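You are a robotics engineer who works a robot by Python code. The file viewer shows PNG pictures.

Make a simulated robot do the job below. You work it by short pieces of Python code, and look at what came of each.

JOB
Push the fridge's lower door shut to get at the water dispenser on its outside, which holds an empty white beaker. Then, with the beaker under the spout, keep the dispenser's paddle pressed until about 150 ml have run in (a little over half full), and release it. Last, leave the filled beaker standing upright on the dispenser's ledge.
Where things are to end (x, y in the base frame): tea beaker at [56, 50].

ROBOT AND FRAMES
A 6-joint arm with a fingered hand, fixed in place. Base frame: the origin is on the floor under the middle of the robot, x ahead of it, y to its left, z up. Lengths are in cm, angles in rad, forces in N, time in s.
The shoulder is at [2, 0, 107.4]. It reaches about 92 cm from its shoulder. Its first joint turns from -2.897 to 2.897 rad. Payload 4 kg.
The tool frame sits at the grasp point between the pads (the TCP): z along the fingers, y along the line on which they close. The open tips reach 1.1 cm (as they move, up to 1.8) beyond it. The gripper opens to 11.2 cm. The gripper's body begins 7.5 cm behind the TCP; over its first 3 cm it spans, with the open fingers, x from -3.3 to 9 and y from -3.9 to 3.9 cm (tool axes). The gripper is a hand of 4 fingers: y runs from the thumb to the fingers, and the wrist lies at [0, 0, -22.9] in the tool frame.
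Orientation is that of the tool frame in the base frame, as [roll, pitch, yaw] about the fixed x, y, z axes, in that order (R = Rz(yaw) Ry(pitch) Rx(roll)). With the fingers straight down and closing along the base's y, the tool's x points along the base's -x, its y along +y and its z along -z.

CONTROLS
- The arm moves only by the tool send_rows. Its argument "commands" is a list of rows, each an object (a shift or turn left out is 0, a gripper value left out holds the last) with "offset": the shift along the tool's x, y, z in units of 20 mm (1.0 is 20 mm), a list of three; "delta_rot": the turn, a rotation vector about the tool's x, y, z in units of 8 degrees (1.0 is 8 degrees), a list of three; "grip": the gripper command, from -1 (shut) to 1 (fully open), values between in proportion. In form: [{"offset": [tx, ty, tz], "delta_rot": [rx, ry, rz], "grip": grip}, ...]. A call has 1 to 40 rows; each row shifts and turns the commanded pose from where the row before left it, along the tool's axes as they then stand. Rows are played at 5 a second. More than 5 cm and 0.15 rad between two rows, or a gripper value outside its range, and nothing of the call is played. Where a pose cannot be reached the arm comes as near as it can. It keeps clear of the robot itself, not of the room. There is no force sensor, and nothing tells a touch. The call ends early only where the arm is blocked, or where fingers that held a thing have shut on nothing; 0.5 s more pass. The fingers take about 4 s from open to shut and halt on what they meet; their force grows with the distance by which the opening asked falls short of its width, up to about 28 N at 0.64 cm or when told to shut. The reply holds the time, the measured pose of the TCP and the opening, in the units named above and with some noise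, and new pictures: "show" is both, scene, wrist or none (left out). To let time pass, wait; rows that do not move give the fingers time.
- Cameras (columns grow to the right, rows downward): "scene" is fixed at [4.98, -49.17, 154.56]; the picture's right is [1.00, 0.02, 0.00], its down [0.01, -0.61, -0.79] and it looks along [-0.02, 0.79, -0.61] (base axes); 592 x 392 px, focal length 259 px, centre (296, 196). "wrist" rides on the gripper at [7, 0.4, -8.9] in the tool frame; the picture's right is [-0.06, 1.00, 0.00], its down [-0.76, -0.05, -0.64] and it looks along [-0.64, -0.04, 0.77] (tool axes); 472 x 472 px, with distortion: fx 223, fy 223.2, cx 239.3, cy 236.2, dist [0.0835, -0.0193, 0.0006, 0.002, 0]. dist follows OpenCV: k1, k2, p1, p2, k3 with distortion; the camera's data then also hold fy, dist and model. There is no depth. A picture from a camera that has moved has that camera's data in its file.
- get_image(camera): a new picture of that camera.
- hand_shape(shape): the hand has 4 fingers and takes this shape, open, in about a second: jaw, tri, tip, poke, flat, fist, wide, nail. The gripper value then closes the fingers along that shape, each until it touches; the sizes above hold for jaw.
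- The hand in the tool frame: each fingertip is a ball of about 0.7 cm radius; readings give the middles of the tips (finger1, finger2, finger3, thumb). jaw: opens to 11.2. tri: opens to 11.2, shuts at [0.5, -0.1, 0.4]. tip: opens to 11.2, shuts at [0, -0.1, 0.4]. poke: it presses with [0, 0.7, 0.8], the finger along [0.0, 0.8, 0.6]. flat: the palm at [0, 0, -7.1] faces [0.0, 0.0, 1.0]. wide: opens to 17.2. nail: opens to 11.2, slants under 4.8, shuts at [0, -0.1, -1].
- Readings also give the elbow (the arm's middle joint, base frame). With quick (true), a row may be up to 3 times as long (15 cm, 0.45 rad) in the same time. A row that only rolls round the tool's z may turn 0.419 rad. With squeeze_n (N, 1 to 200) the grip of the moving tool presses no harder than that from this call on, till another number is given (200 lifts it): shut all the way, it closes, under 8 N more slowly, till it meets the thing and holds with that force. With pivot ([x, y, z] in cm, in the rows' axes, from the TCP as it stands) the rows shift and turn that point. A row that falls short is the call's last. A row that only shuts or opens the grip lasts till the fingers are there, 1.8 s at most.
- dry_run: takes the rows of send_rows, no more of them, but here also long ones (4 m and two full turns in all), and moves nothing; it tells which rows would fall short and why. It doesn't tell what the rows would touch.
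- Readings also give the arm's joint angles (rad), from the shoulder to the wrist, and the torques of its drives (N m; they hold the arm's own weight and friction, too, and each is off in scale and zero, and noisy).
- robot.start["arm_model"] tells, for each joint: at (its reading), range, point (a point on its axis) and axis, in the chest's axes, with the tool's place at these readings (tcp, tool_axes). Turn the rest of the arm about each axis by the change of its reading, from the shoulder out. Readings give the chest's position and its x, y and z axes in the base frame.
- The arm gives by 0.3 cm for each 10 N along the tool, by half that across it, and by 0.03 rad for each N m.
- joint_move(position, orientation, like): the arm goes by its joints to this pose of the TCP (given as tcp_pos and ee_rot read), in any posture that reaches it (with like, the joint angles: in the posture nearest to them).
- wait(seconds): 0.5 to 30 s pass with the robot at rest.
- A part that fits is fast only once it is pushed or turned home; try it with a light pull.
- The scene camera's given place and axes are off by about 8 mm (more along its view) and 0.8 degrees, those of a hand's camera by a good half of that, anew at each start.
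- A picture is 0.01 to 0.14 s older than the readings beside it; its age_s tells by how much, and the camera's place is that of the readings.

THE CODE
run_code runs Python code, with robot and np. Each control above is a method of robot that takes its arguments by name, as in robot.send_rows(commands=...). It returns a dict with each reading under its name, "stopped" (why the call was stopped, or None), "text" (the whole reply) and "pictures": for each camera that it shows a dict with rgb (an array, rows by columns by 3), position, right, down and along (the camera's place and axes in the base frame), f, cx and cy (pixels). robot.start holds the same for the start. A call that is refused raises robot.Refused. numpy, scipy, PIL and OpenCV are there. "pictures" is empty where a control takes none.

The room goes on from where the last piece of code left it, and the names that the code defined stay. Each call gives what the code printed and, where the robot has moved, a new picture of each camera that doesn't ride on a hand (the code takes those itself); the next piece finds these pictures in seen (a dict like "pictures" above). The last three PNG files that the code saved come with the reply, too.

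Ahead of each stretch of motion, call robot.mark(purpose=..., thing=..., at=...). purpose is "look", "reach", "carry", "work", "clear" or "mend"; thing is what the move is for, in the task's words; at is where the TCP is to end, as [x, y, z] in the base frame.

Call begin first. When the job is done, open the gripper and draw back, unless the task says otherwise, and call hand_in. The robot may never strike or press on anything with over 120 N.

Request:
begin()

```text
The code runs in /workdir/runs/start0.
time: 0.0
tcp_pos: [28.96, 4.28, 129.01]
ee_rot: [-3.141, -0.001, 3.142]
opening: 11.21
shape: jaw
fingertips: [[1.88, 6.17, 0.46], [-0.07, 6.13, 0.43], [-1.89, 6.19, 0.5], [0.03, -6.38, 0.29]]
joint angles: [-0.159, -0.164, 0.0, 1.672, 0.0, 1.632, -1.412]
joint torques: [-0.11, -4.37, -0.28, -5.97, -0.05, -0.01, -0.03]
elbow: [-0.63, -0.58, 146.34]
chest position: [-0.01, -0.03, 107.33]
chest axes: [[1.0, 0.0, 0.0], [0.0, 1.0, 0.0], [0.0, 0.0, 1.0]]
at 0 s; pictures: scene
```

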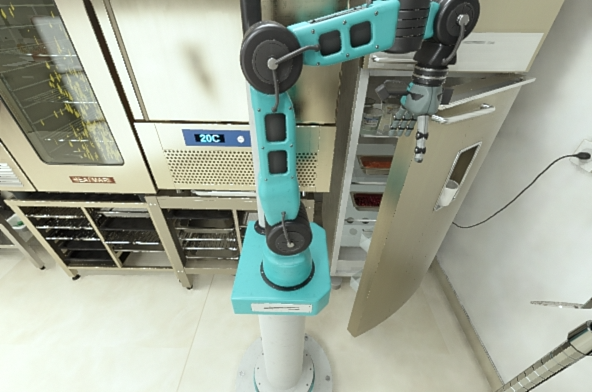

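```python
from PIL import Image
import cv2, json
print(robot.start.keys())
print(robot.start['arm_model'])
print(robot.start['text'])
s=robot.get_image(camera='scene'); w=robot.get_image(camera='wrist')
for r in (s,w):
    for k,p in r['pictures'].items():
        print(k,{a:b for a,b in p.items() if a!='rgb'})
S0=s['pictures']['scene'];W0=w['pictures']['wrist']
Image.fromarray(S0['rgb']).resize((1776,1176),Image.LANCZOS).save('s0.png')
Image.fromarray(S0['rgb'][0:350,320:592]).resize((272*4,1400),Image.LANCZOS).save('s0c.png')
Image.fromarray(W0['rgb']).resize((944,944),Image.LANCZOS).save('w0.png')
```

```text
dict_keys(['stopped', 'text', 'time', 'tcp_pos', 'ee_rot', 'opening', 'shape', 'fingertips', 'joint angles', 'joint torques', 'elbow', 'chest position', 'chest axes', 'pictures', 'arm_model'])
{'at': [-0.15848, -0.16336, 0.0, 1.6722, -0.0007, 1.63223, -1.41162], 'range': [[-2.86234, 2.86234], [-1.46608, 2.05949], [0.0, 0.0], [0.03491, 2.56563], [-1.46608, 1.46608], [-2.00713, 2.00713], [-3.00197, 3.00197]], 'point': [[2.0, 0.0, -16.47], [2.0, 0.0, 0.0], [0.13, -0.3, 11.5], [-0.61, -0.42, 38.94], [21.23, 3.07, 44.04], [28.88, 4.3, 44.52], [28.88, 4.3, 37.52]], 'axis': [[0.0, 0.0, -1.0], [-0.1578, 0.9875, 0.0], [0.0, 0.0, 0.0], [-0.1578, 0.9875, 0.0], [0.0611, 0.0098, -0.9981], [-0.1584, 0.9874, 0.0], [0.0004, 0.0, -1.0]], 'slides': [False, False, False, False, False, False, False], 'tcp': [28.89, 4.3, 21.65], 'tool_axes': [[-1.0, 0.0, -0.0004], [0.0, 1.0, 0.0], [0.0004, 0.0, -1.0]]}
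time: 0.0
tcp_pos: [28.96, 4.28, 129.01]
ee_rot: [-3.141, -0.001, 3.142]
opening: 11.21
shape: jaw
fingertips: [[1.88, 6.17, 0.46], [-0.07, 6.13, 0.43], [-1.89, 6.19, 0.5], [0.03, -6.38, 0.29]]
joint angles: [-0.159, -0.164, 0.0, 1.672, 0.0, 1.632, -1.412]
joint torques: [-0.11, -4.37, -0.28, -5.97, -0.05, -0.01, -0.03]
elbow: [-0.63, -0.58, 146.34]
chest position: [-0.01, -0.03, 107.33]
chest axes: [[1.0, 0.0, 0.0], [0.0, 1.0, 0.0], [0.0, 0.0, 1.0]]
scene {'position': array([  4.98, -49.17, 154.56]), 'right': array([0.9997, 0.0238, 0.    ]), 'down': array([ 0.0145, -0.6094, -0.7927]), 'along': array([-0.0189,  0.7925, -0.6096]), 'f': 259.1, 'cx': 296.0, 'cy': 196.0, 'age_s': 0.092}
wrist {'position': array([ 21.86,   4.76, 138.03]), 'right': array([6.460e-02, 9.979e-01, 7.000e-04]), 'down': array([ 0.7646, -0.0499,  0.6425]), 'along': array([ 0.6411, -0.0409, -0.7663]), 'f': 223.0, 'cx': 239.3, 'cy': 236.2, 'fy': 223.2, 'dist': array([ 0.0835, -0.0193,  0.0006,  0.002 ,  0.    ]), 'model': 'radial', 'age_s': 0.015}
at 0 s; pictures: s0.png, s0c.png, w0.png
```

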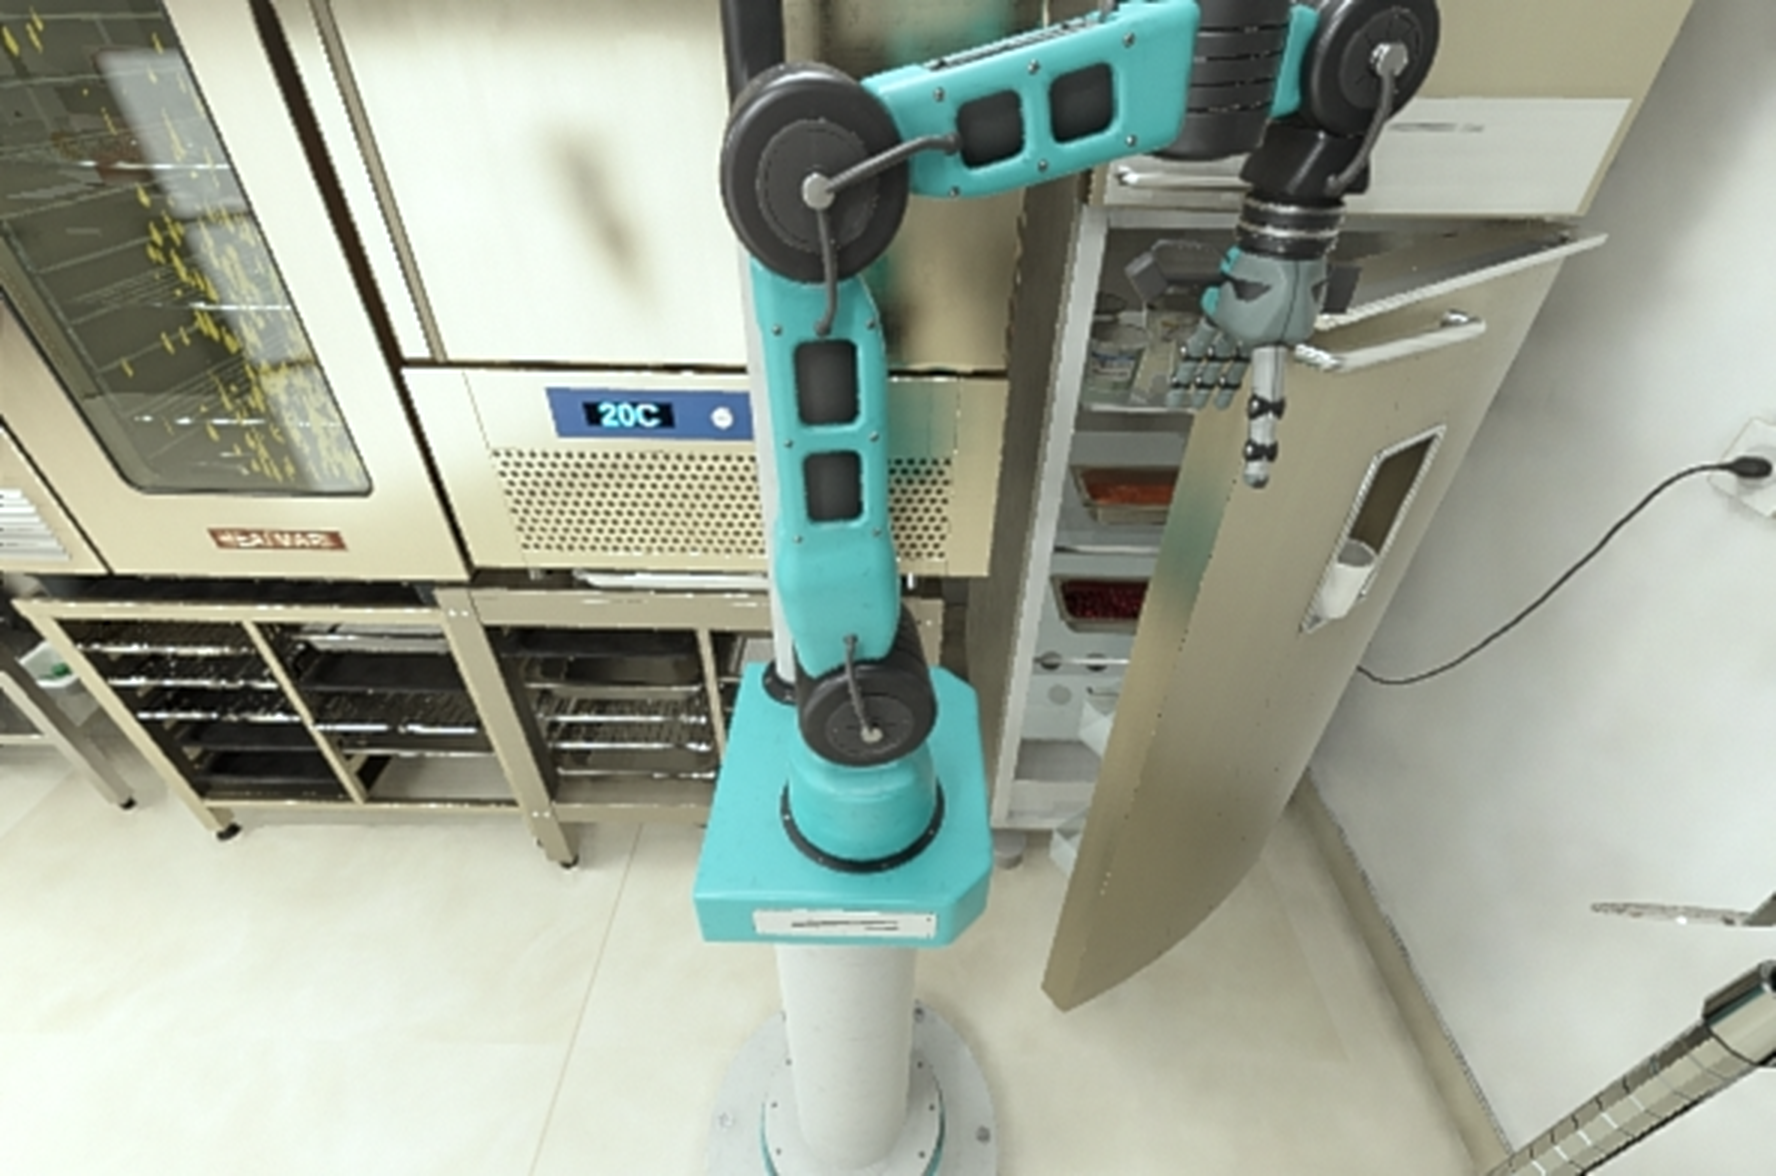

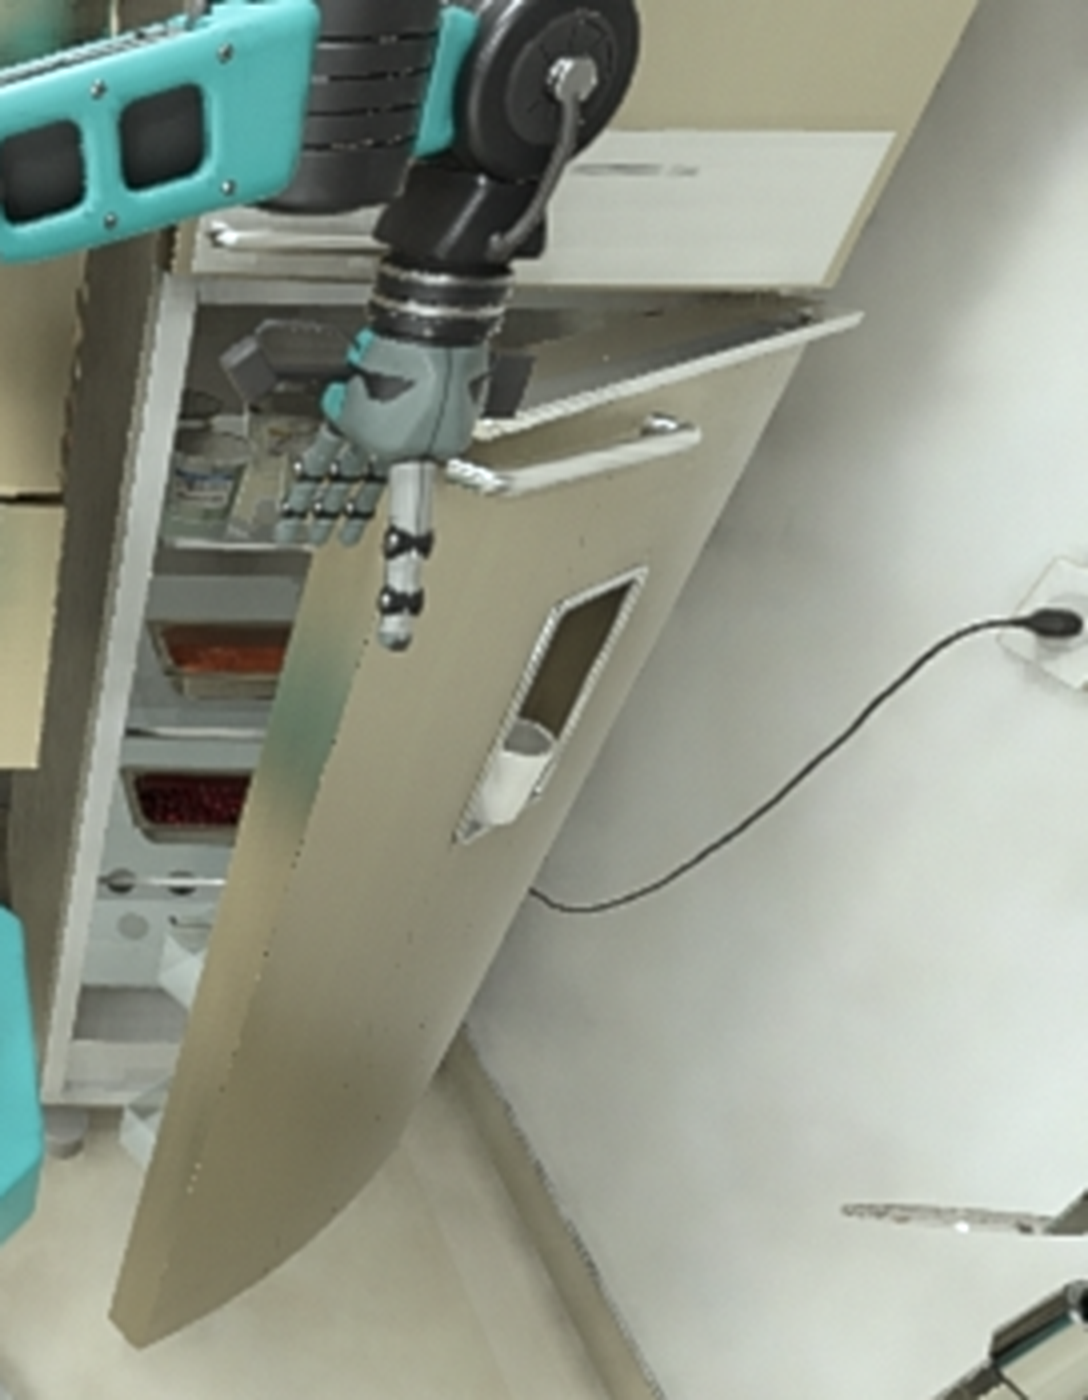

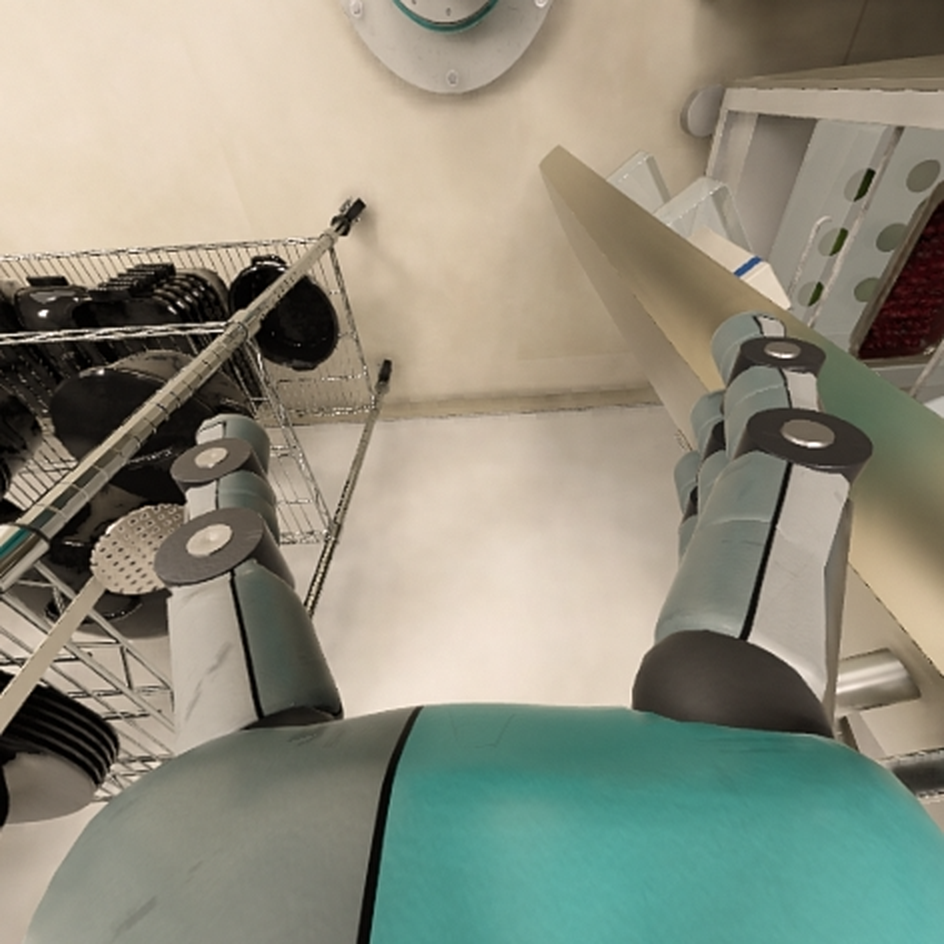

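```python
from scipy.spatial.transform import Rotation as Rot
np.set_printoptions(precision=2,suppress=True)
def ray(P,u,v):
    if 'dist' in P:
        K=np.array([[P['f'],0,P['cx']],[0,P['fy'],P['cy']],[0,0,1.]])
        x,y=cv2.undistortPointsIter(np.array([[[u,v]]],float),K,np.array(P['dist']),None,None,(3,100,1e-9))[0,0]
    else: x,y=(u-P['cx'])/P['f'],(v-P['cy'])/P['f']
    d=P['right']*x+P['down']*y+P['along']
    return np.array(P['position']),d/np.linalg.norm(d)
def proj(P,X):
    X=np.atleast_2d(X)-P['position']
    c=np.stack([X@P['right'],X@P['down'],X@P['along']],1)
    if 'dist' in P:
        K=np.array([[P['f'],0,P['cx']],[0,P['fy'],P['cy']],[0,0,1.]])
        return cv2.projectPoints(c,np.zeros(3),np.zeros(3),K,np.array(P['dist']))[0][:,0]
    return c[:,:2]/c[:,2:]*P['f']+[P['cx'],P['cy']]
def tri(*rs):
    A=np.zeros((3,3));b=np.zeros(3)
    for o,d in rs:
        M=np.eye(3)-np.outer(d,d);A+=M;b+=M@o
    X=np.linalg.solve(A,b)
    return X,[round(float(np.linalg.norm(np.cross(X-o,d))),2) for o,d in rs]
def onpl(r,ax,val):
    o,d=r;return o+d*(val-o[ax])/d[ax]
def crop(P,box,k,name,grid=10):
    from PIL import ImageDraw
    x0,y0,x1,y1=box
    rgb=P['rgb'] if isinstance(P,dict) else P
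    im=Image.fromarray(rgb[y0:y1,x0:x1].astype('uint8')).resize(((x1-x0)*k,(y1-y0)*k),Image.BICUBIC)
    d=ImageDraw.Draw(im)
    if grid:
        for x in range((x0//grid+1)*grid,x1,grid):
            d.line([((x-x0)*k,0),((x-x0)*k,8)],fill='red');d.text(((x-x0)*k+2,8),str(x),fill='red')
        for y in range((y0//grid+1)*grid,y1,grid):
            d.line([(0,(y-y0)*k),(8,(y-y0)*k)],fill='red');d.text((10,(y-y0)*k-5),str(y),fill='red')
    im.save(name);return im
print('door bottom outer',tri(ray(S0,1062/3,1009/3),ray(W0,540/2,165/2)))
print('door bottom inner',tri(ray(S0,1042/3,987/3),ray(W0,558/2,146/2)))
print('frame bottom',tri(ray(S0,993/3,828/3),ray(W0,725/2,88/2)))
print('foot',tri(ray(S0,1008/3,855/3),ray(W0,702/2,110/2)))
print('handle foot',tri(ray(S0,320+452/4,467/4),ray(W0,903/2,672/2)))
print('wall',onpl(ray(W0,250,195),2,0),onpl(ray(S0,1450/3,1100/3),2,0))
print('rack',onpl(ray(W0,178,102),2,0),onpl(ray(W0,193,182),2,0))
ims=[robot.get_image(camera='scene') for i in range(8)]
print([r.get('time') for r in ims])
SA=np.mean([r['pictures']['scene']['rgb'] for r in ims],0)
crop(SA,(400,50,550,130),10,'a.png');crop(SA,(420,130,500,220),12,'b.png')
```

```text
door bottom outer (array([36.93, 19.05,  2.65]), [0.86, 0.86])
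door bottom inner (array([33.74, 23.28,  2.14]), [0.8, 0.8])
frame bottom (array([27.17, 60.1 ,  0.64]), [0.5, 0.5])
foot (array([31.33, 59.65, -9.12]), [0.31, 0.31])
handle foot (array([ 39.95,  19.44, 129.18]), [0.03, 0.03])
wall [100.42   7.25   0.  ] [102.41   6.59   0.  ]
rack [ 43.26 -28.97   0.  ] [ 88.28 -30.41   0.  ]
[None, None, None, None, None, None, None, None]
at 0 s; pictures: a.png, b.png
```

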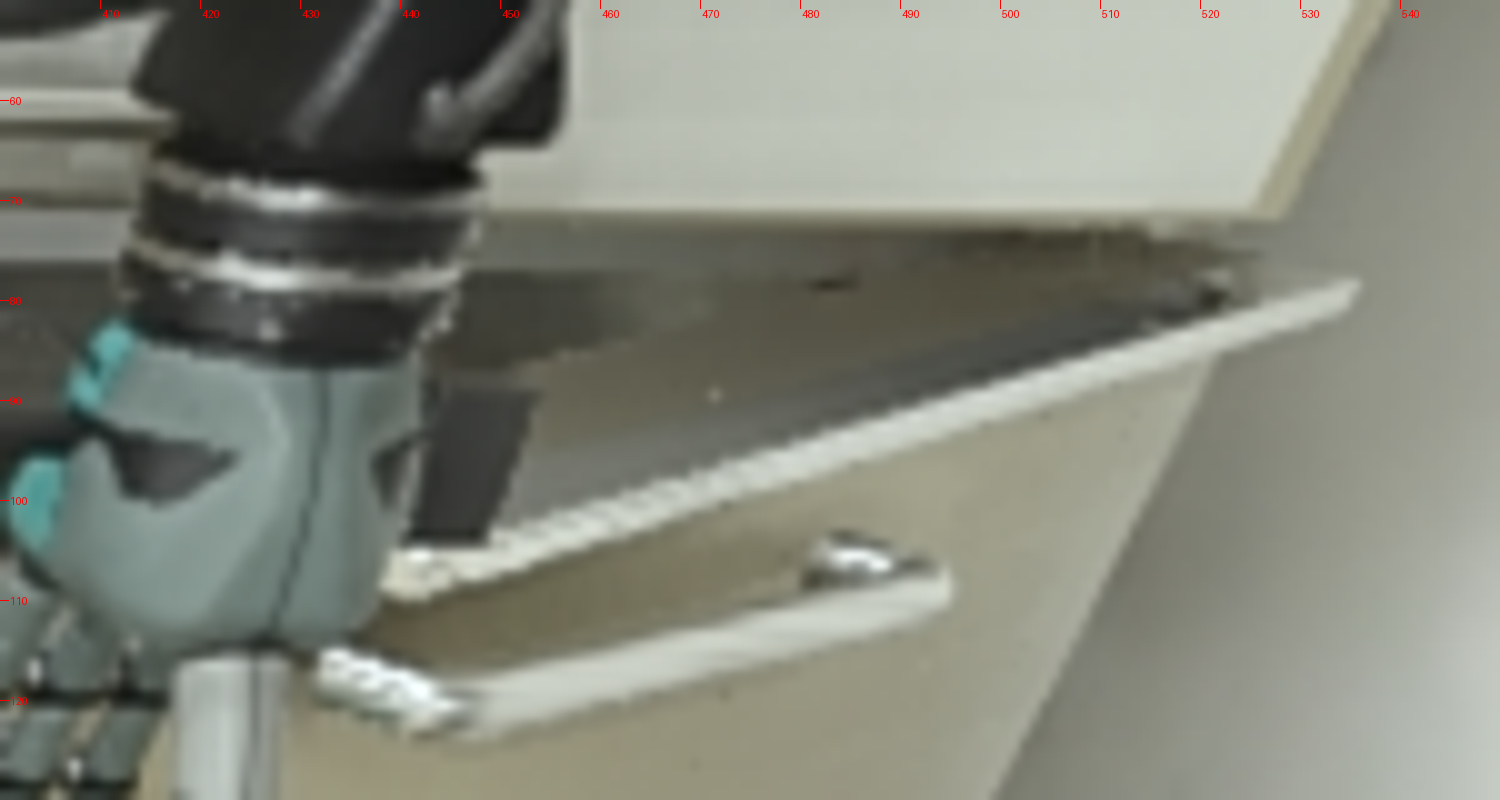

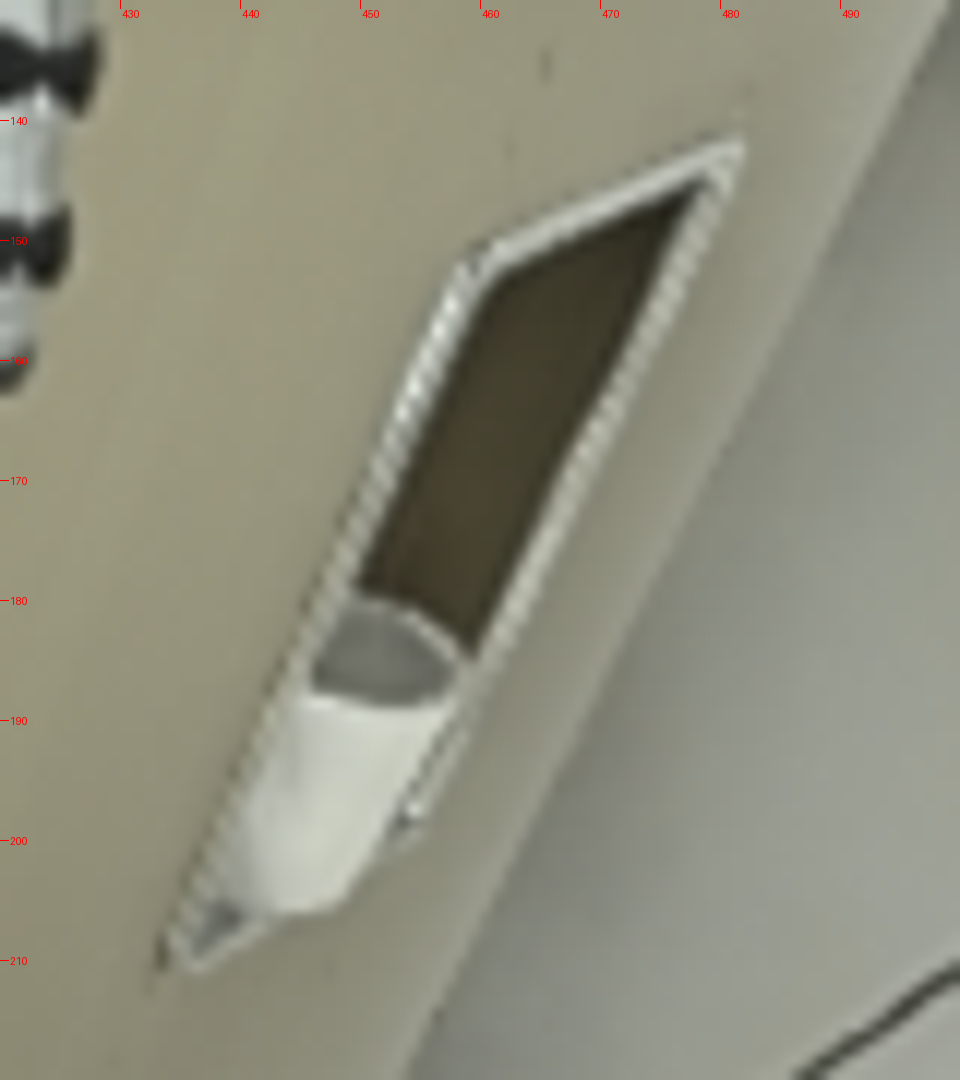

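```python
def az(P,u,v):
    o,d=ray(P,u,v);return o[:2],d[:2]/np.linalg.norm(d[:2])
def isect(a,b):
    t=np.linalg.solve(np.array([a[1],-b[1]]).T,b[0]-a[0]);return a[0]+a[1]*t[0]
for nm,sp,wp in [('outer',[(320+143/4,1348/4),(320+362/4,640/4)],[(270,82.5),(470,339)]),('inner',[(320+110/4,1316/4),(320+312/4,550/4)],[(279,73),(471,201)])]:
    for a in sp:
        for b in wp: print(nm,isect(az(S0,*a),az(W0,*b)))
print('frame',isect(az(S0,320+165/4,290/4),az(W0,470,45)))
for z in (129,):
    print('handle',[onpl(ray(S0,*p),2,z) for p in [(433,116),(445,121),(494,108.5),(483,105.5)]])
for z in (133,135,137):
    print('top',z,[onpl(ray(S0,*p),2,z) for p in [(441,108),(535.5,78.5),(528,72),(363,68)]])
for z in (3,6):
    print('bottom',z,[onpl(ray(S0,320+p[0]/4,p[1]/4),2,z) for p in [(143,1348),(220,1305),(300,1255),(360,1200),(400,1148)]])
for p in [(521,86),(499,129),(454,219)]: print(az(S0,*p))
print('disp',[az(S0,*p) for p in [(459,151),(434,210),(482,141),(454,199),(452,184)]])
crop(W0,(250,0,472,472),3,'a.png',20)
```

```text
outer [36.45 17.69]
outer [36.27 17.31]
outer [36.84 18.03]
outer [36.66 17.64]
inner [30.87 17.81]
inner [32.12 21.04]
inner [32.24 19.8 ]
inner [33.77 23.66]
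frame [27.57 59.69]
handle [array([ 40.37,  20.41, 129.  ]), array([ 42.08,  16.9 , 129.  ]), array([ 60.31,  26.82, 129.  ]), array([ 58.57,  29.38, 129.  ])]
top 133 [array([ 38.91,  14.98, 133.  ]), array([ 82.44,  44.86, 133.  ]), array([ 86.39,  54.35, 133.  ]), array([ 27.97,  59.59, 133.  ])]
top 135 [array([ 35.76,   9.03, 135.  ]), array([ 75.25,  36.14, 135.  ]), array([ 78.83,  44.75, 135.  ]), array([ 25.84,  49.5 , 135.  ])]
top 137 [array([ 32.61,   3.08, 137.  ]), array([ 68.07,  27.42, 137.  ]), array([ 71.28,  35.14, 137.  ]), array([ 23.7 ,  39.42, 137.  ])]
bottom 3 [array([36.94, 18.73,  3.  ]), array([49.06, 25.01,  3.  ]), array([62.75, 32.82,  3.  ]), array([74.7 , 42.04,  3.  ]), array([84.28, 51.5 ,  3.  ])]
bottom 6 [array([36.31, 17.38,  6.  ]), array([48.19, 23.54,  6.  ]), array([61.61, 31.19,  6.  ]), array([73.32, 40.24,  6.  ]), array([82.71, 49.51,  6.  ])]
(array([  4.98, -49.17]), array([0.62, 0.79]))
(array([  4.98, -49.17]), array([0.62, 0.79]))
(array([  4.98, -49.17]), array([0.62, 0.79]))
disp [(array([  4.98, -49.17]), array([0.55, 0.83])), (array([  4.98, -49.17]), array([0.55, 0.83])), (array([  4.98, -49.17]), array([0.6, 0.8])), (array([  4.98, -49.17]), array([0.59, 0.8 ])), (array([  4.98, -49.17]), array([0.57, 0.82]))]
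at 0 s; pictures: a.png
```

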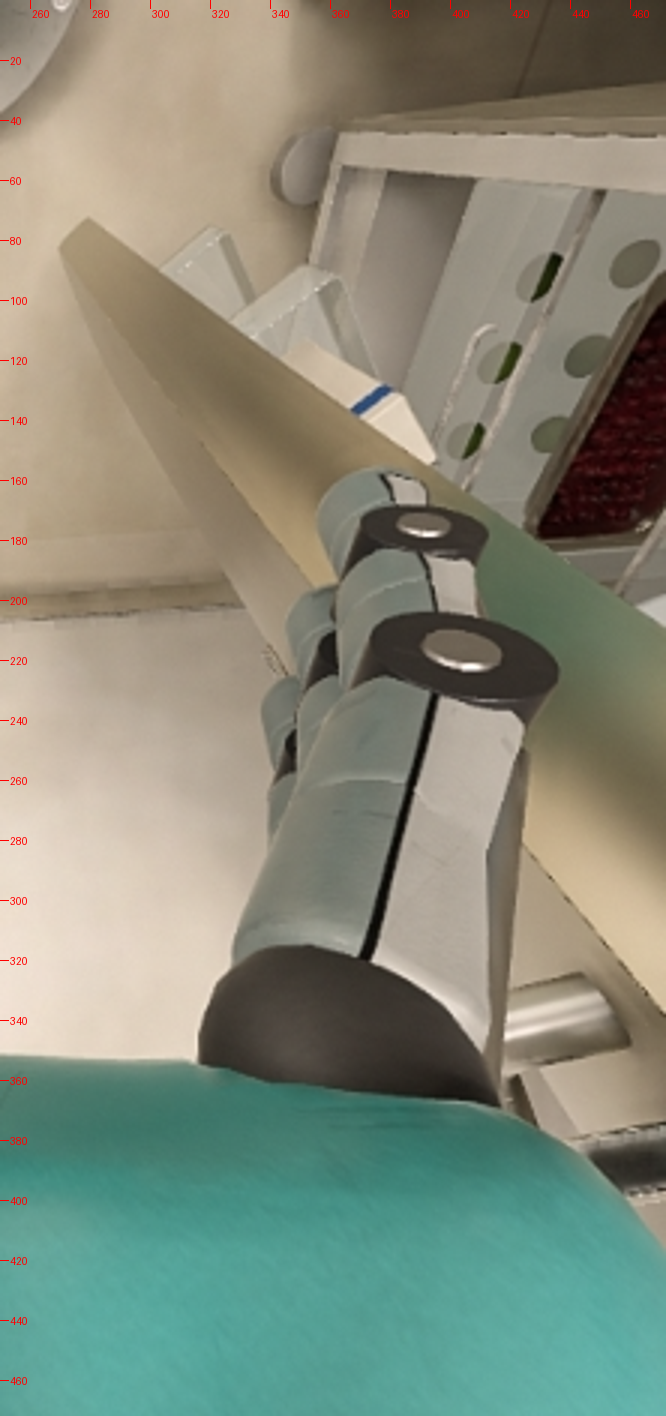

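```python
from scipy.optimize import least_squares
AM=robot.start['arm_model'];CH=np.array([0,0,107.35])
def fk(q):
    R=np.eye(3);t=np.zeros(3);pts=[]
    for i in range(7):
        a=np.array(AM['axis'][i],float);p=np.array(AM['point'][i])
        pts.append(R@p+t+CH)
        if np.linalg.norm(a)<.1: continue
        Ri=Rot.from_rotvec(a/np.linalg.norm(a)*(q[i]-AM['at'][i])).as_matrix()
        t=t+R@(p-Ri@p);R=R@Ri
    return R@np.array(AM['tcp'])+t+CH,R@np.array(AM['tool_axes']).T,np.array(pts)
idx=[0,1,3,4,5,6];lo=np.array(AM['range'])[idx,0];hi=np.array(AM['range'])[idx,1]
def ik(p,R,q0):
    def full(x):
        q=np.zeros(7);q[idx]=x;return q
    def f(x):
        a,B,_=fk(full(x));return np.r_[a-p,30*Rot.from_matrix(B@R.T).as_rotvec()]
    r=least_squares(f,np.clip(np.array(q0)[idx],lo+1e-4,hi-1e-4),bounds=(lo,hi))
    return full(r.x),np.linalg.norm(r.fun)
def ori(yaw,pitch=0,roll=0):
    # tool z heading yaw (deg from +x), pitched down by pitch, tool x up
    y,p=np.radians([yaw,pitch])
    z=np.array([np.cos(y)*np.cos(p),np.sin(y)*np.cos(p),-np.sin(p)])
    x=np.array([np.cos(y)*np.sin(p),np.sin(y)*np.sin(p),np.cos(p)])
    return np.stack([x,np.cross(z,x),z],1)@Rot.from_rotvec([0,0,np.radians(roll)]).as_matrix()
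q0=np.array(robot.start['joint angles'])
print(fk(q0))
print('skimmer',tri(ray(S0,1650/3,912/3),ray(W0,140/2,548/2)))
rng=np.random.default_rng(0)
def allik(p,R):
    out=[]
    for i in range(30):
        g=np.zeros(7);g[idx]=rng.uniform(lo,hi)
        q,e=ik(np.array(p,float),R,g)
        if e<.05 and not any(np.abs(q-o).max()<.02 for o in out): out.append(q)
    return out
for p,R in [((47,18,112),ori(90)),((47,18,112),ori(80)),((47,18,110),ori(90,20)),((39,51,112),ori(85)),((56,50,95),ori(90)),((56,54,103),ori(90,0)),((56,40,103),ori(90,0))]:
    print(p)
    for q in allik(p,R): print('   ',q,fk(q)[2][3],fk(q)[2][4])
```

```text
(array([ 28.88,   4.31, 129.02]), array([[-1., -0.,  0.],
       [-0.,  1.,  0.],
       [-0.,  0., -1.]]), array([[  2.  ,   0.  ,  90.88],
       [  2.  ,   0.  , 107.35],
       [  0.12,  -0.3 , 118.85],
       [ -0.63,  -0.43, 146.29],
       [ 21.2 ,   3.08, 151.41],
       [ 28.85,   4.3 , 151.89],
       [ 28.86,   4.31, 144.89]]))
skimmer (array([ 48.23, -24.21, 113.13]), [0.43, 0.43])
(47, 18, 112)
(47, 18, 112)
(47, 18, 110)
    [ 0.25  0.69  0.    1.83 -1.41  0.4   0.55] [ 28.86  -6.81 134.84] [ 44.44 -10.75 118.81]
(39, 51, 112)
    [-0.51  0.78  0.    1.9  -1.27 -0.53  0.55] [ 28.1   14.69 132.38] [ 39.76  21.25 114.04]
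(56, 50, 95)
    [-0.34  1.46  0.    0.82 -1.31 -0.22  0.89] [ 38.77  13.06 108.08] [57.07 19.55 96.32]
(56, 54, 103)
    [-0.41  1.33  0.    0.79 -1.22 -0.21  1.06] [ 37.49  15.24 112.98] [ 56.8   23.54 104.4 ]
(56, 40, 103)
    [-0.17  1.21  0.    1.19 -1.45 -0.13  0.75] [ 39.1    6.39 117.65] [ 56.72   9.43 103.66]
at 0 s; pictures: none, as the robot has not moved
```

```python
from scipy.spatial.transform import Slerp
def pose(r): return np.array(r['tcp_pos']),Rot.from_euler('xyz',r['ee_rot']).as_matrix()
CMD=[np.array([28.9,4.3,129.0]),np.diag([-1.,1,-1])];LAST=robot.start
def rows_for(path,grips=None):
    p,R=CMD;rows=[]
    for i,(pp,RR) in enumerate(path):
        row={'offset':(R.T@(pp-p)/2).tolist(),'delta_rot':(Rot.from_matrix(R.T@RR).as_rotvec()/np.radians(8)).tolist()}
        if grips is not None and grips[i] is not None: row['grip']=float(grips[i])
        rows.append(row);p,R=pp,RR
    return rows
def go(path,grips=None,**kw):
    global LAST
    r=robot.send_rows(commands=rows_for(path,grips),**kw)
    CMD[0],CMD[1]=np.array(path[-1][0],float),path[-1][1];LAST=r
    p,R=pose(r)
    print('t',r['time'],'stopped',r['stopped'],'tcp',p,'err',p-CMD[0],np.degrees(Rot.from_matrix(R@CMD[1].T).as_rotvec()),'open',r['opening'],'tq',r['joint torques'])
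    return r
def bez(P,s):
    P=[np.array(p,float) for p in P]
    while len(P)>1: P=[a*(1-s)+b*s for a,b in zip(P,P[1:])]
    return P[0]
def sl(A,B,s): return A@Rot.from_rotvec(Rot.from_matrix(A.T@B).as_rotvec()*s).as_matrix()
def check(path,q):
    pp,RR=CMD
    for p,R in path:
        q,e=ik(p,R,q);pts=fk(q)[2]
        print(p,q[idx],round(e,2),'step',round(np.linalg.norm(p-pp),1),round(Rot.from_matrix(RR.T@R).magnitude(),3),'wr',pts[5],'cam',p+R@[9,0,-8])
        pp,RR=p,R
    return q
Rp=ori(80,15)
qa,e=ik(np.array([47.5,17,111]),Rp,[0.25,0.69,0,1.83,-1.41,0.4,0.55]);print(qa,e)
N=20
ss=np.linspace(0,1,N+1)[1:];ss=0.5*ss+0.5*(3*ss**2-2*ss**3)
path1=[]
for s in ss:
    p,R,_=fk(q0+(qa-q0)*s)
    path1.append((bez([CMD[0],(38,5,123),(48,8,113),(47.5,17,111)],s),R))
q=check(path1,q0)
H=np.array([86,54.5]);
def arc(a,r=51): return np.array([H[0]-r*np.cos(np.radians(a)),H[1]-r*np.sin(np.radians(a)),111])
print()
q=check([(arc(a),ori(80,15)) for a in (42,35,28,20,10,2)],q)
print(robot.dry_run(commands=rows_for(path1))['text'])
```

```text
[ 0.3   0.65  0.    1.99 -1.4   0.23  0.47] 2.095393839930665e-14
[ 29.68   4.37 128.48] [-0.15 -0.15  1.68 -0.03  1.6  -1.37] 0.0 step 0.9 0.028 wr [ 29.47   4.35 151.34] cam [ 20.61   4.6  136.39]
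[ 30.66   4.46 127.8 ] [-0.25 -0.12  1.68  0.36  1.57 -1.62] 0.0 step 1.2 0.035 wr [ 30.24   4.35 150.67] cam [ 21.53   4.96 135.64]
[ 31.79   4.6  126.98] [-0.05 -0.1   1.68 -0.37  1.53 -1.05] 0.0 step 1.4 0.042 wr [ 31.16   4.24 149.84] cam [ 22.62   5.37 134.75]
[ 33.07   4.79 126.03] [-0.03 -0.08  1.69 -0.41  1.49 -0.99] 0.0 step 1.6 0.05 wr [ 32.24   3.99 148.87] cam [ 23.88   5.81 133.74]
[ 34.46   5.04 124.95] [ 0.   -0.04  1.69 -0.49  1.43 -0.89] 0.0 step 1.8 0.06 wr [ 33.47   3.56 147.75] cam [ 25.29   6.28 132.65]
[ 35.93   5.36 123.76] [ 0.04 -0.    1.69 -0.59  1.37 -0.78] 0.0 step 1.9 0.072 wr [ 34.82   2.94 146.48] cam [ 26.83   6.78 131.53]
[ 37.43   5.77 122.5 ] [ 0.08  0.04  1.69 -0.69  1.31 -0.66] 0.0 step 2.0 0.086 wr [ 36.28   2.12 145.04] cam [ 28.49   7.32 130.4 ]
[ 38.94   6.26 121.17] [ 0.12  0.1   1.69 -0.79  1.24 -0.53] 0.0 step 2.1 0.101 wr [ 37.81   1.13 143.43] cam [ 30.23   7.88 129.33]
[ 40.41   6.85 119.83] [ 0.16  0.15  1.68 -0.89  1.17 -0.41] 0.0 step 2.1 0.116 wr [ 39.36   0.01 141.63] cam [ 32.03   8.46 128.33]
[ 41.8    7.54 118.5 ] [ 0.2   0.21  1.68 -0.98  1.09 -0.28] 0.0 step 2.0 0.13 wr [ 40.87  -1.19 139.62] cam [ 33.87   9.04 127.44]
[ 43.08   8.32 117.22] [ 0.23  0.27  1.68 -1.05  1.01 -0.17] 0.0 step 2.0 0.143 wr [ 42.27  -2.39 137.41] cam [ 35.72   9.6  126.66]
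[ 44.22   9.2  116.01] [ 0.25  0.33  1.69 -1.12  0.92 -0.05] 0.0 step 1.9 0.153 wr [ 43.47  -3.52 135.01] cam [ 37.53  10.1  125.99]
[ 45.19  10.15 114.91] [ 0.27  0.39  1.7  -1.18  0.83  0.05] 0.0 step 1.8 0.16 wr [ 44.43  -4.49 132.46] cam [ 39.28  10.53 125.4 ]
[ 45.99  11.17 113.94] [ 0.29  0.44  1.73 -1.22  0.73  0.15] 0.0 step 1.6 0.164 wr [ 45.08  -5.25 129.83] cam [ 40.91  10.87 124.86]
[ 46.6   12.23 113.11] [ 0.3   0.49  1.76 -1.26  0.64  0.23] 0.0 step 1.5 0.164 wr [ 45.41  -5.75 127.2 ] cam [ 42.39  11.12 124.33]
[ 47.04  13.3  112.42] [ 0.31  0.53  1.8  -1.29  0.54  0.3 ] 0.0 step 1.3 0.159 wr [ 45.44  -5.96 124.65] cam [ 43.66  11.31 123.81]
[ 47.32  14.35 111.88] [ 0.31  0.57  1.85 -1.32  0.45  0.36] 0.0 step 1.2 0.151 wr [ 45.2   -5.91 122.28] cam [ 44.72  11.43 123.27]
[ 47.47  15.34 111.48] [ 0.31  0.6   1.9  -1.35  0.37  0.41] 0.0 step 1.1 0.138 wr [ 44.77  -5.64 120.16] cam [ 45.55  11.53 122.74]
[ 47.52  16.24 111.19] [ 0.3   0.63  1.95 -1.37  0.29  0.44] 0.0 step 0.9 0.12 wr [ 44.23  -5.22 118.36] cam [ 46.15  11.61 122.22]
[ 47.5  17.  111. ] [ 0.3   0.65  1.99 -1.4   0.23  0.47] 0.0 step 0.8 0.099 wr [ 43.67  -4.75 116.92] cam [ 46.56  11.68 121.76]

[ 48.1   20.37 111.  ] [ 0.21  0.65  1.97 -1.36  0.16  0.49] 0.0 step 30.8 2.071 wr [ 44.27  -1.38 116.92] cam [ 47.16  15.06 121.76]
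[ 44.22  25.25 111.  ] [ 0.1   0.58  2.14 -1.3   0.04  0.42] 0.0 step 6.2 0.0 wr [ 40.39   3.49 116.92] cam [ 43.29  19.93 121.76]
[ 40.97  30.56 111.  ] [-0.04  0.54  2.24 -1.25 -0.1   0.41] 0.0 step 6.2 0.0 wr [ 37.14   8.8  116.92] cam [ 40.03  25.24 121.76]
[ 38.08  37.06 111.  ] [-0.24  0.51  2.26 -1.16 -0.28  0.48] 0.0 step 7.1 0.0 wr [ 34.24  15.3  116.92] cam [ 37.14  31.74 121.76]
[ 35.77  45.64 111.  ] [-0.5   0.52  2.16 -0.98 -0.44  0.69] 0.0 step 8.9 0.0 wr [ 31.94  23.89 116.92] cam [ 34.84  40.33 121.76]
[ 35.03  52.72 111.  ] [-0.68  0.56  2.   -0.8  -0.49  0.9 ] 0.0 step 7.1 0.0 wr [ 31.2   30.97 116.92] cam [ 34.09  47.4  121.76]
every row is in reach
fingertips at the last pose, as now bent (base frame): [[53.8, 16.9, 112.8], [53.7, 16.4, 110.9], [53.6, 15.9, 109.1], [41.2, 18.4, 111.0]]
at 0 s; pictures: scene
```

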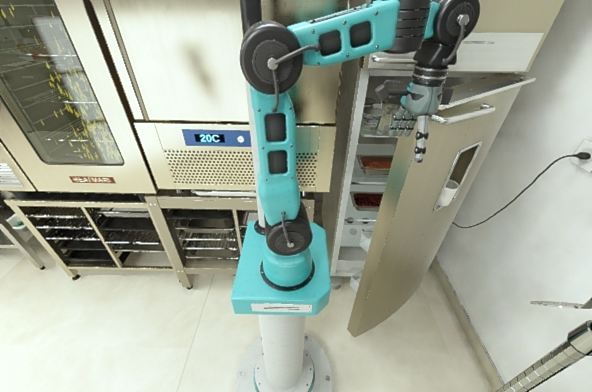

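```python
def doorclear(X):
    # signed distance in front of the open door's left part
    n=np.array([np.sin(np.radians(27.5)),-np.cos(np.radians(27.5))]);return (np.array(X)[...,:2]-[36.3,17.4])@n
box=np.array([[x,y,z] for x in(-3.3,3.3) for y in(-3.9,3.9) for z in(0.3,-11.6)]+[[9,y,z] for y in(-3,3) for z in(-7.5,-11)])
qa,e=ik(np.array([48.5,17,110]),ori(78,15),qa);print(qa,e)
for s in np.linspace(0,1,11):
    p,R,pts=fk(q0+(qa-q0)*s);B=p+box@R.T
    print(p,doorclear(B[:8]).min().round(1),doorclear(B[8:]).min().round(1),B[8:,2].max().round(1),pts[5])
```

```text
[ 0.29  0.67  0.    1.99 -1.37  0.19  0.45] 3.366614070039134e-14
[ 28.88   4.31 129.02] 3.2 1.4 140.0 [ 28.85   4.3  151.89]
[ 33.15   4.89 125.65] 4.6 2.2 136.5 [ 32.51   4.56 148.51]
[ 36.76   5.91 122.07] 5.3 2.7 133.0 [ 35.69   4.44 144.87]
[ 39.63   7.33 118.47] 5.4 2.8 129.7 [ 38.37   3.98 141.06]
[ 41.79   9.1  115.1 ] 5.0 2.6 127.0 [ 40.53   3.24 137.17]
[ 43.31  11.1  112.23] 4.3 2.3 124.9 [ 42.17   2.27 133.3 ]
[ 44.38  13.16 110.07] 3.6 2.4 123.6 [ 43.33   1.12 129.49]
[ 45.2   15.06 108.8 ] 3.3 3.0 122.9 [ 44.04  -0.17 125.82]
[ 46.03  16.52 108.44] 1.8 3.2 122.6 [ 44.34  -1.57 122.33]
[ 47.08  17.27 108.92] 1.4 4.7 122.3 [ 44.28  -3.06 119.02]
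[ 48.5  17.  110. ] 2.6 7.9 121.5 [ 43.91  -4.61 115.92]
at 0 s; pictures: none, as the robot has not moved
```

```python
pA=np.array([49.5,15,109.]);RA=ori(76,15)
qa,e=ik(pA,RA,qa);print(qa,e)
robot.mark(purpose='reach',thing="fridge's lower door",at=pA.tolist())
r=robot.hand_shape(shape='fist');print(r['text'])
r=robot.joint_move(position=pA.tolist(),orientation=Rot.from_matrix(RA).as_euler('xyz').tolist(),like=qa.tolist());print(r['text'])
CMD[0],CMD[1]=pA,RA;LAST=r
def wr(name='w.png',k=2):
    P=robot.get_image(camera='wrist')['pictures']['wrist']
    if name: Image.fromarray(P['rgb']).resize((472*k,472*k),Image.LANCZOS).save(name)
    return P
def sc(name='s.png',box=(330,30,560,300),k=4,n=4):
    Ps=[robot.get_image(camera='scene')['pictures']['scene'] for i in range(n)]
    P=dict(Ps[-1]);P['rgb']=np.mean([p['rgb'] for p in Ps],0).astype('uint8')
    if name: crop(P,box,k,name,20 if k<6 else 10)
    return P
W1=wr();S1=sc()
```

```text
[ 0.33  0.7   0.    1.98 -1.37  0.19  0.43] 3.222696518967199e-14
time: 1.6
tcp_pos: [28.96, 4.28, 129.02]
ee_rot: [-3.141, -0.001, 3.142]
opening: 0.0
shape: fist
fingertips: [[1.88, -3.23, -8.36], [-0.04, -0.38, 0.57], [-1.85, -3.18, -8.64], [0.0, -0.99, 0.08]]
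joint angles: [-0.159, -0.164, 0.0, 1.672, -0.002, 1.632, -1.412]
joint torques: [-0.19, -4.36, -0.24, -5.77, 0.04, -0.06, -0.07]
elbow: [-0.63, -0.58, 146.34]
chest position: [-0.01, -0.03, 107.33]
chest axes: [[1.0, 0.0, 0.0], [0.0, 1.0, 0.0], [0.0, 0.0, 1.0]]
time: 4.2
tcp_pos: [49.47, 15.01, 109.17]
ee_rot: [3.139, -1.311, 1.33]
opening: 0.0
shape: fist
fingertips: [[1.88, -3.23, -8.36], [0.04, -1.37, -7.45], [-1.85, -3.18, -8.64], [-0.02, -0.98, -0.57]]
joint angles: [0.332, 0.702, 0.0, 1.977, -1.372, 0.19, 0.431]
joint torques: [-0.19, -17.1, -0.22, -3.19, -1.42, -0.33, -0.05]
elbow: [28.31, -9.34, 134.6]
chest position: [-0.01, -0.03, 107.33]
chest axes: [[1.0, 0.0, 0.0], [0.0, 1.0, 0.0], [0.0, 0.0, 1.0]]
at 4 s; pictures: scene, w.png, s.png
```

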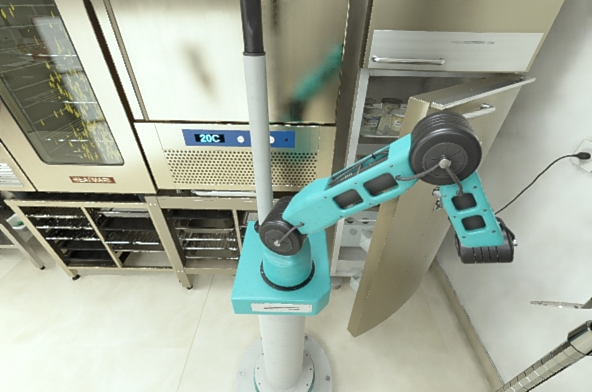

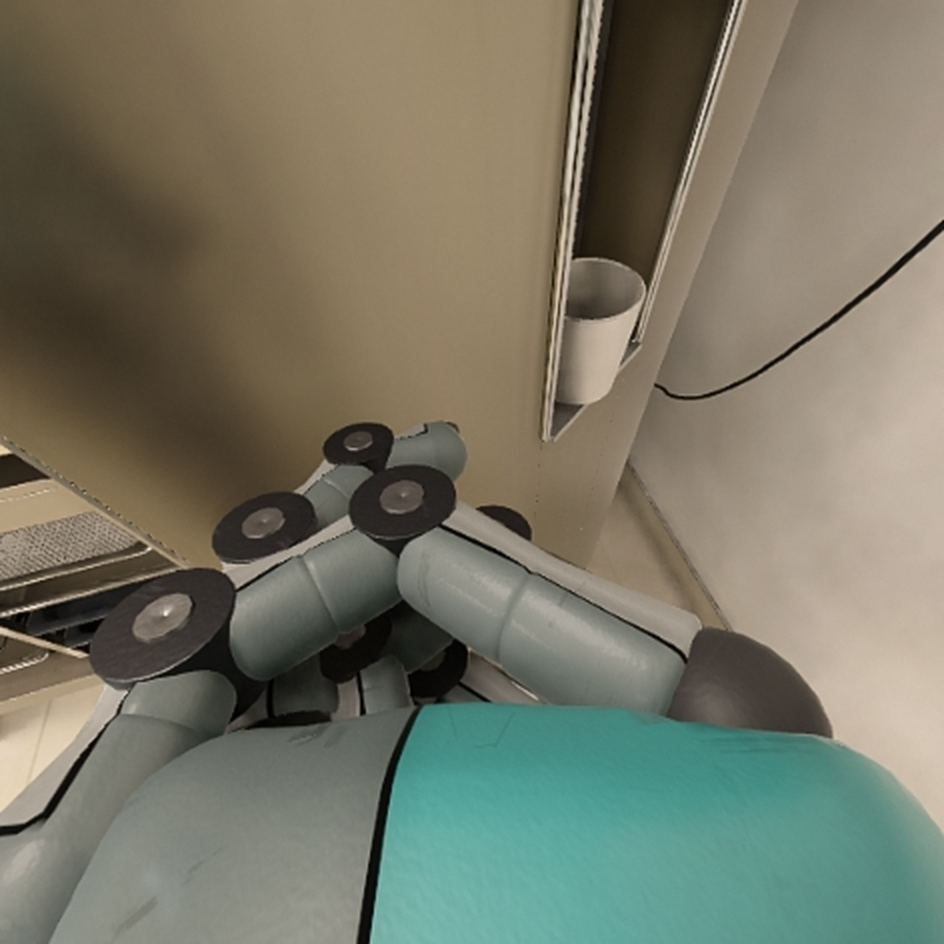

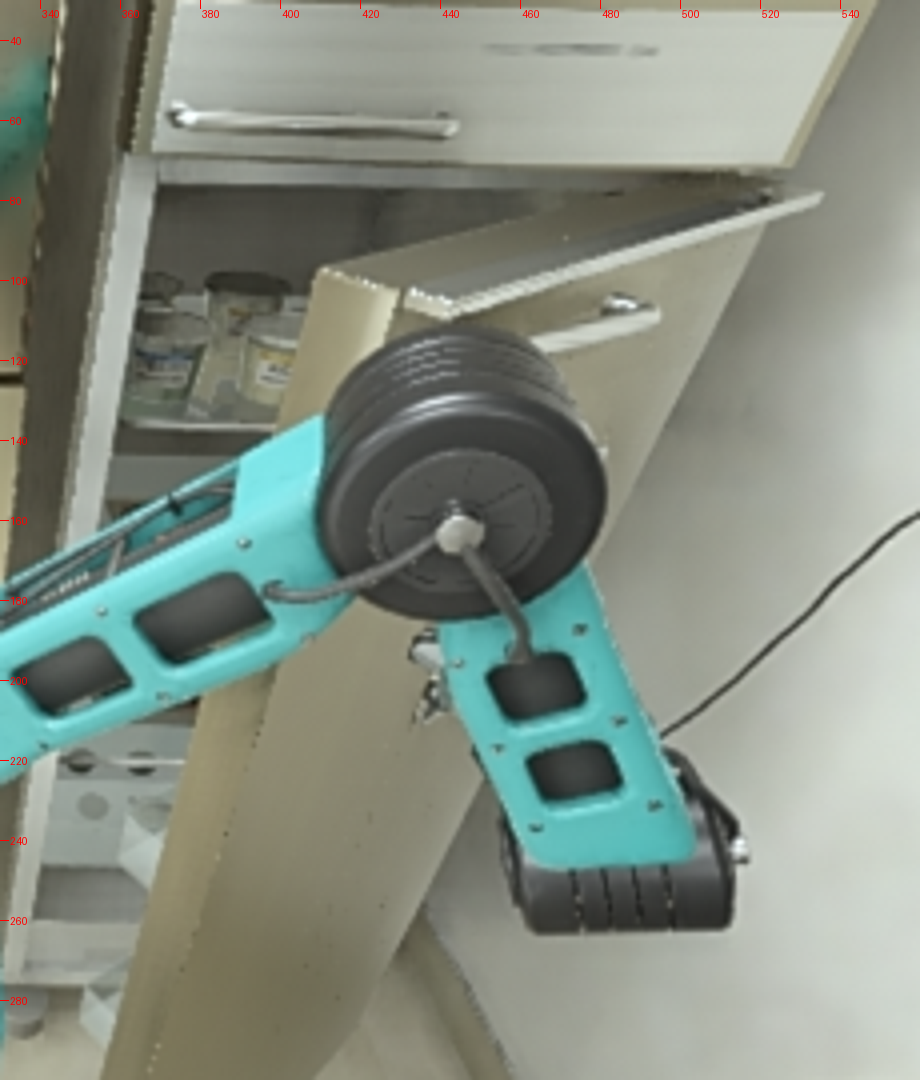

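```python
print('BL',tri(ray(S0,435,210.5),ray(W1,273,221)))
print('BR',tri(ray(S0,454,199.5),ray(W1,320,173)))
print('rim c',tri(ray(S0,451,183.5),ray(W1,298,143.5)))
print('far edge',isect(az(S0,499,129),az(W1,399,0)),isect(az(S0,499,129),az(W1,328,191)))
print('near edge',isect(az(S0,429,103),az(W1,2,218)),isect(az(W0,470,339),az(W1,2,218)),isect(az(W0,470,339),az(W1,92,281)))
for z in(132.5,133,133.5):
  print(z,[onpl(ray(S1,*p),2,z) for p in [(429.5,102),(409,96.5),(521,79),(515,73),(528,72),(363,68),(360,68)]])
crop(W1,(260,110,340,230),9,'a.png')
crop(S1,(340,50,545,120),7,'b.png')
```

```text
BL (array([58.98, 31.58, 86.29]), [0.24, 0.24])
BR (array([78.87, 50.28, 77.2 ]), [0.26, 0.26])
rim c (array([64.9 , 38.04, 95.68]), [0.61, 0.61])
far edge [76.32 41.69] [74.19 38.97]
near edge [37.66 19.22] [38.03 18.84] [37.94 18.76]
132.5 [array([ 38.61,  21.11, 132.5 ]), array([ 34.73,  25.78, 132.5 ]), array([ 78.85,  46.24, 132.5 ]), array([ 82.44,  55.03, 132.5 ]), array([ 88.27,  56.75, 132.5 ]), array([ 28.5 ,  62.12, 132.5 ]), array([ 27.33,  62.09, 132.5 ])]
133 [array([ 37.85,  19.51, 133.  ]), array([ 34.05,  24.08, 133.  ]), array([ 77.18,  44.08, 133.  ]), array([ 80.69,  52.67, 133.  ]), array([ 86.39,  54.35, 133.  ]), array([ 27.97,  59.59, 133.  ]), array([ 26.82,  59.57, 133.  ])]
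133.5 [array([ 37.09,  17.92, 133.5 ]), array([ 33.38,  22.38, 133.5 ]), array([ 75.5 ,  41.91, 133.5 ]), array([ 78.93,  50.3 , 133.5 ]), array([ 84.5 ,  51.95, 133.5 ]), array([ 27.44,  57.07, 133.5 ]), array([ 26.32,  57.05, 133.5 ])]
at 4 s; pictures: a.png, b.png
```

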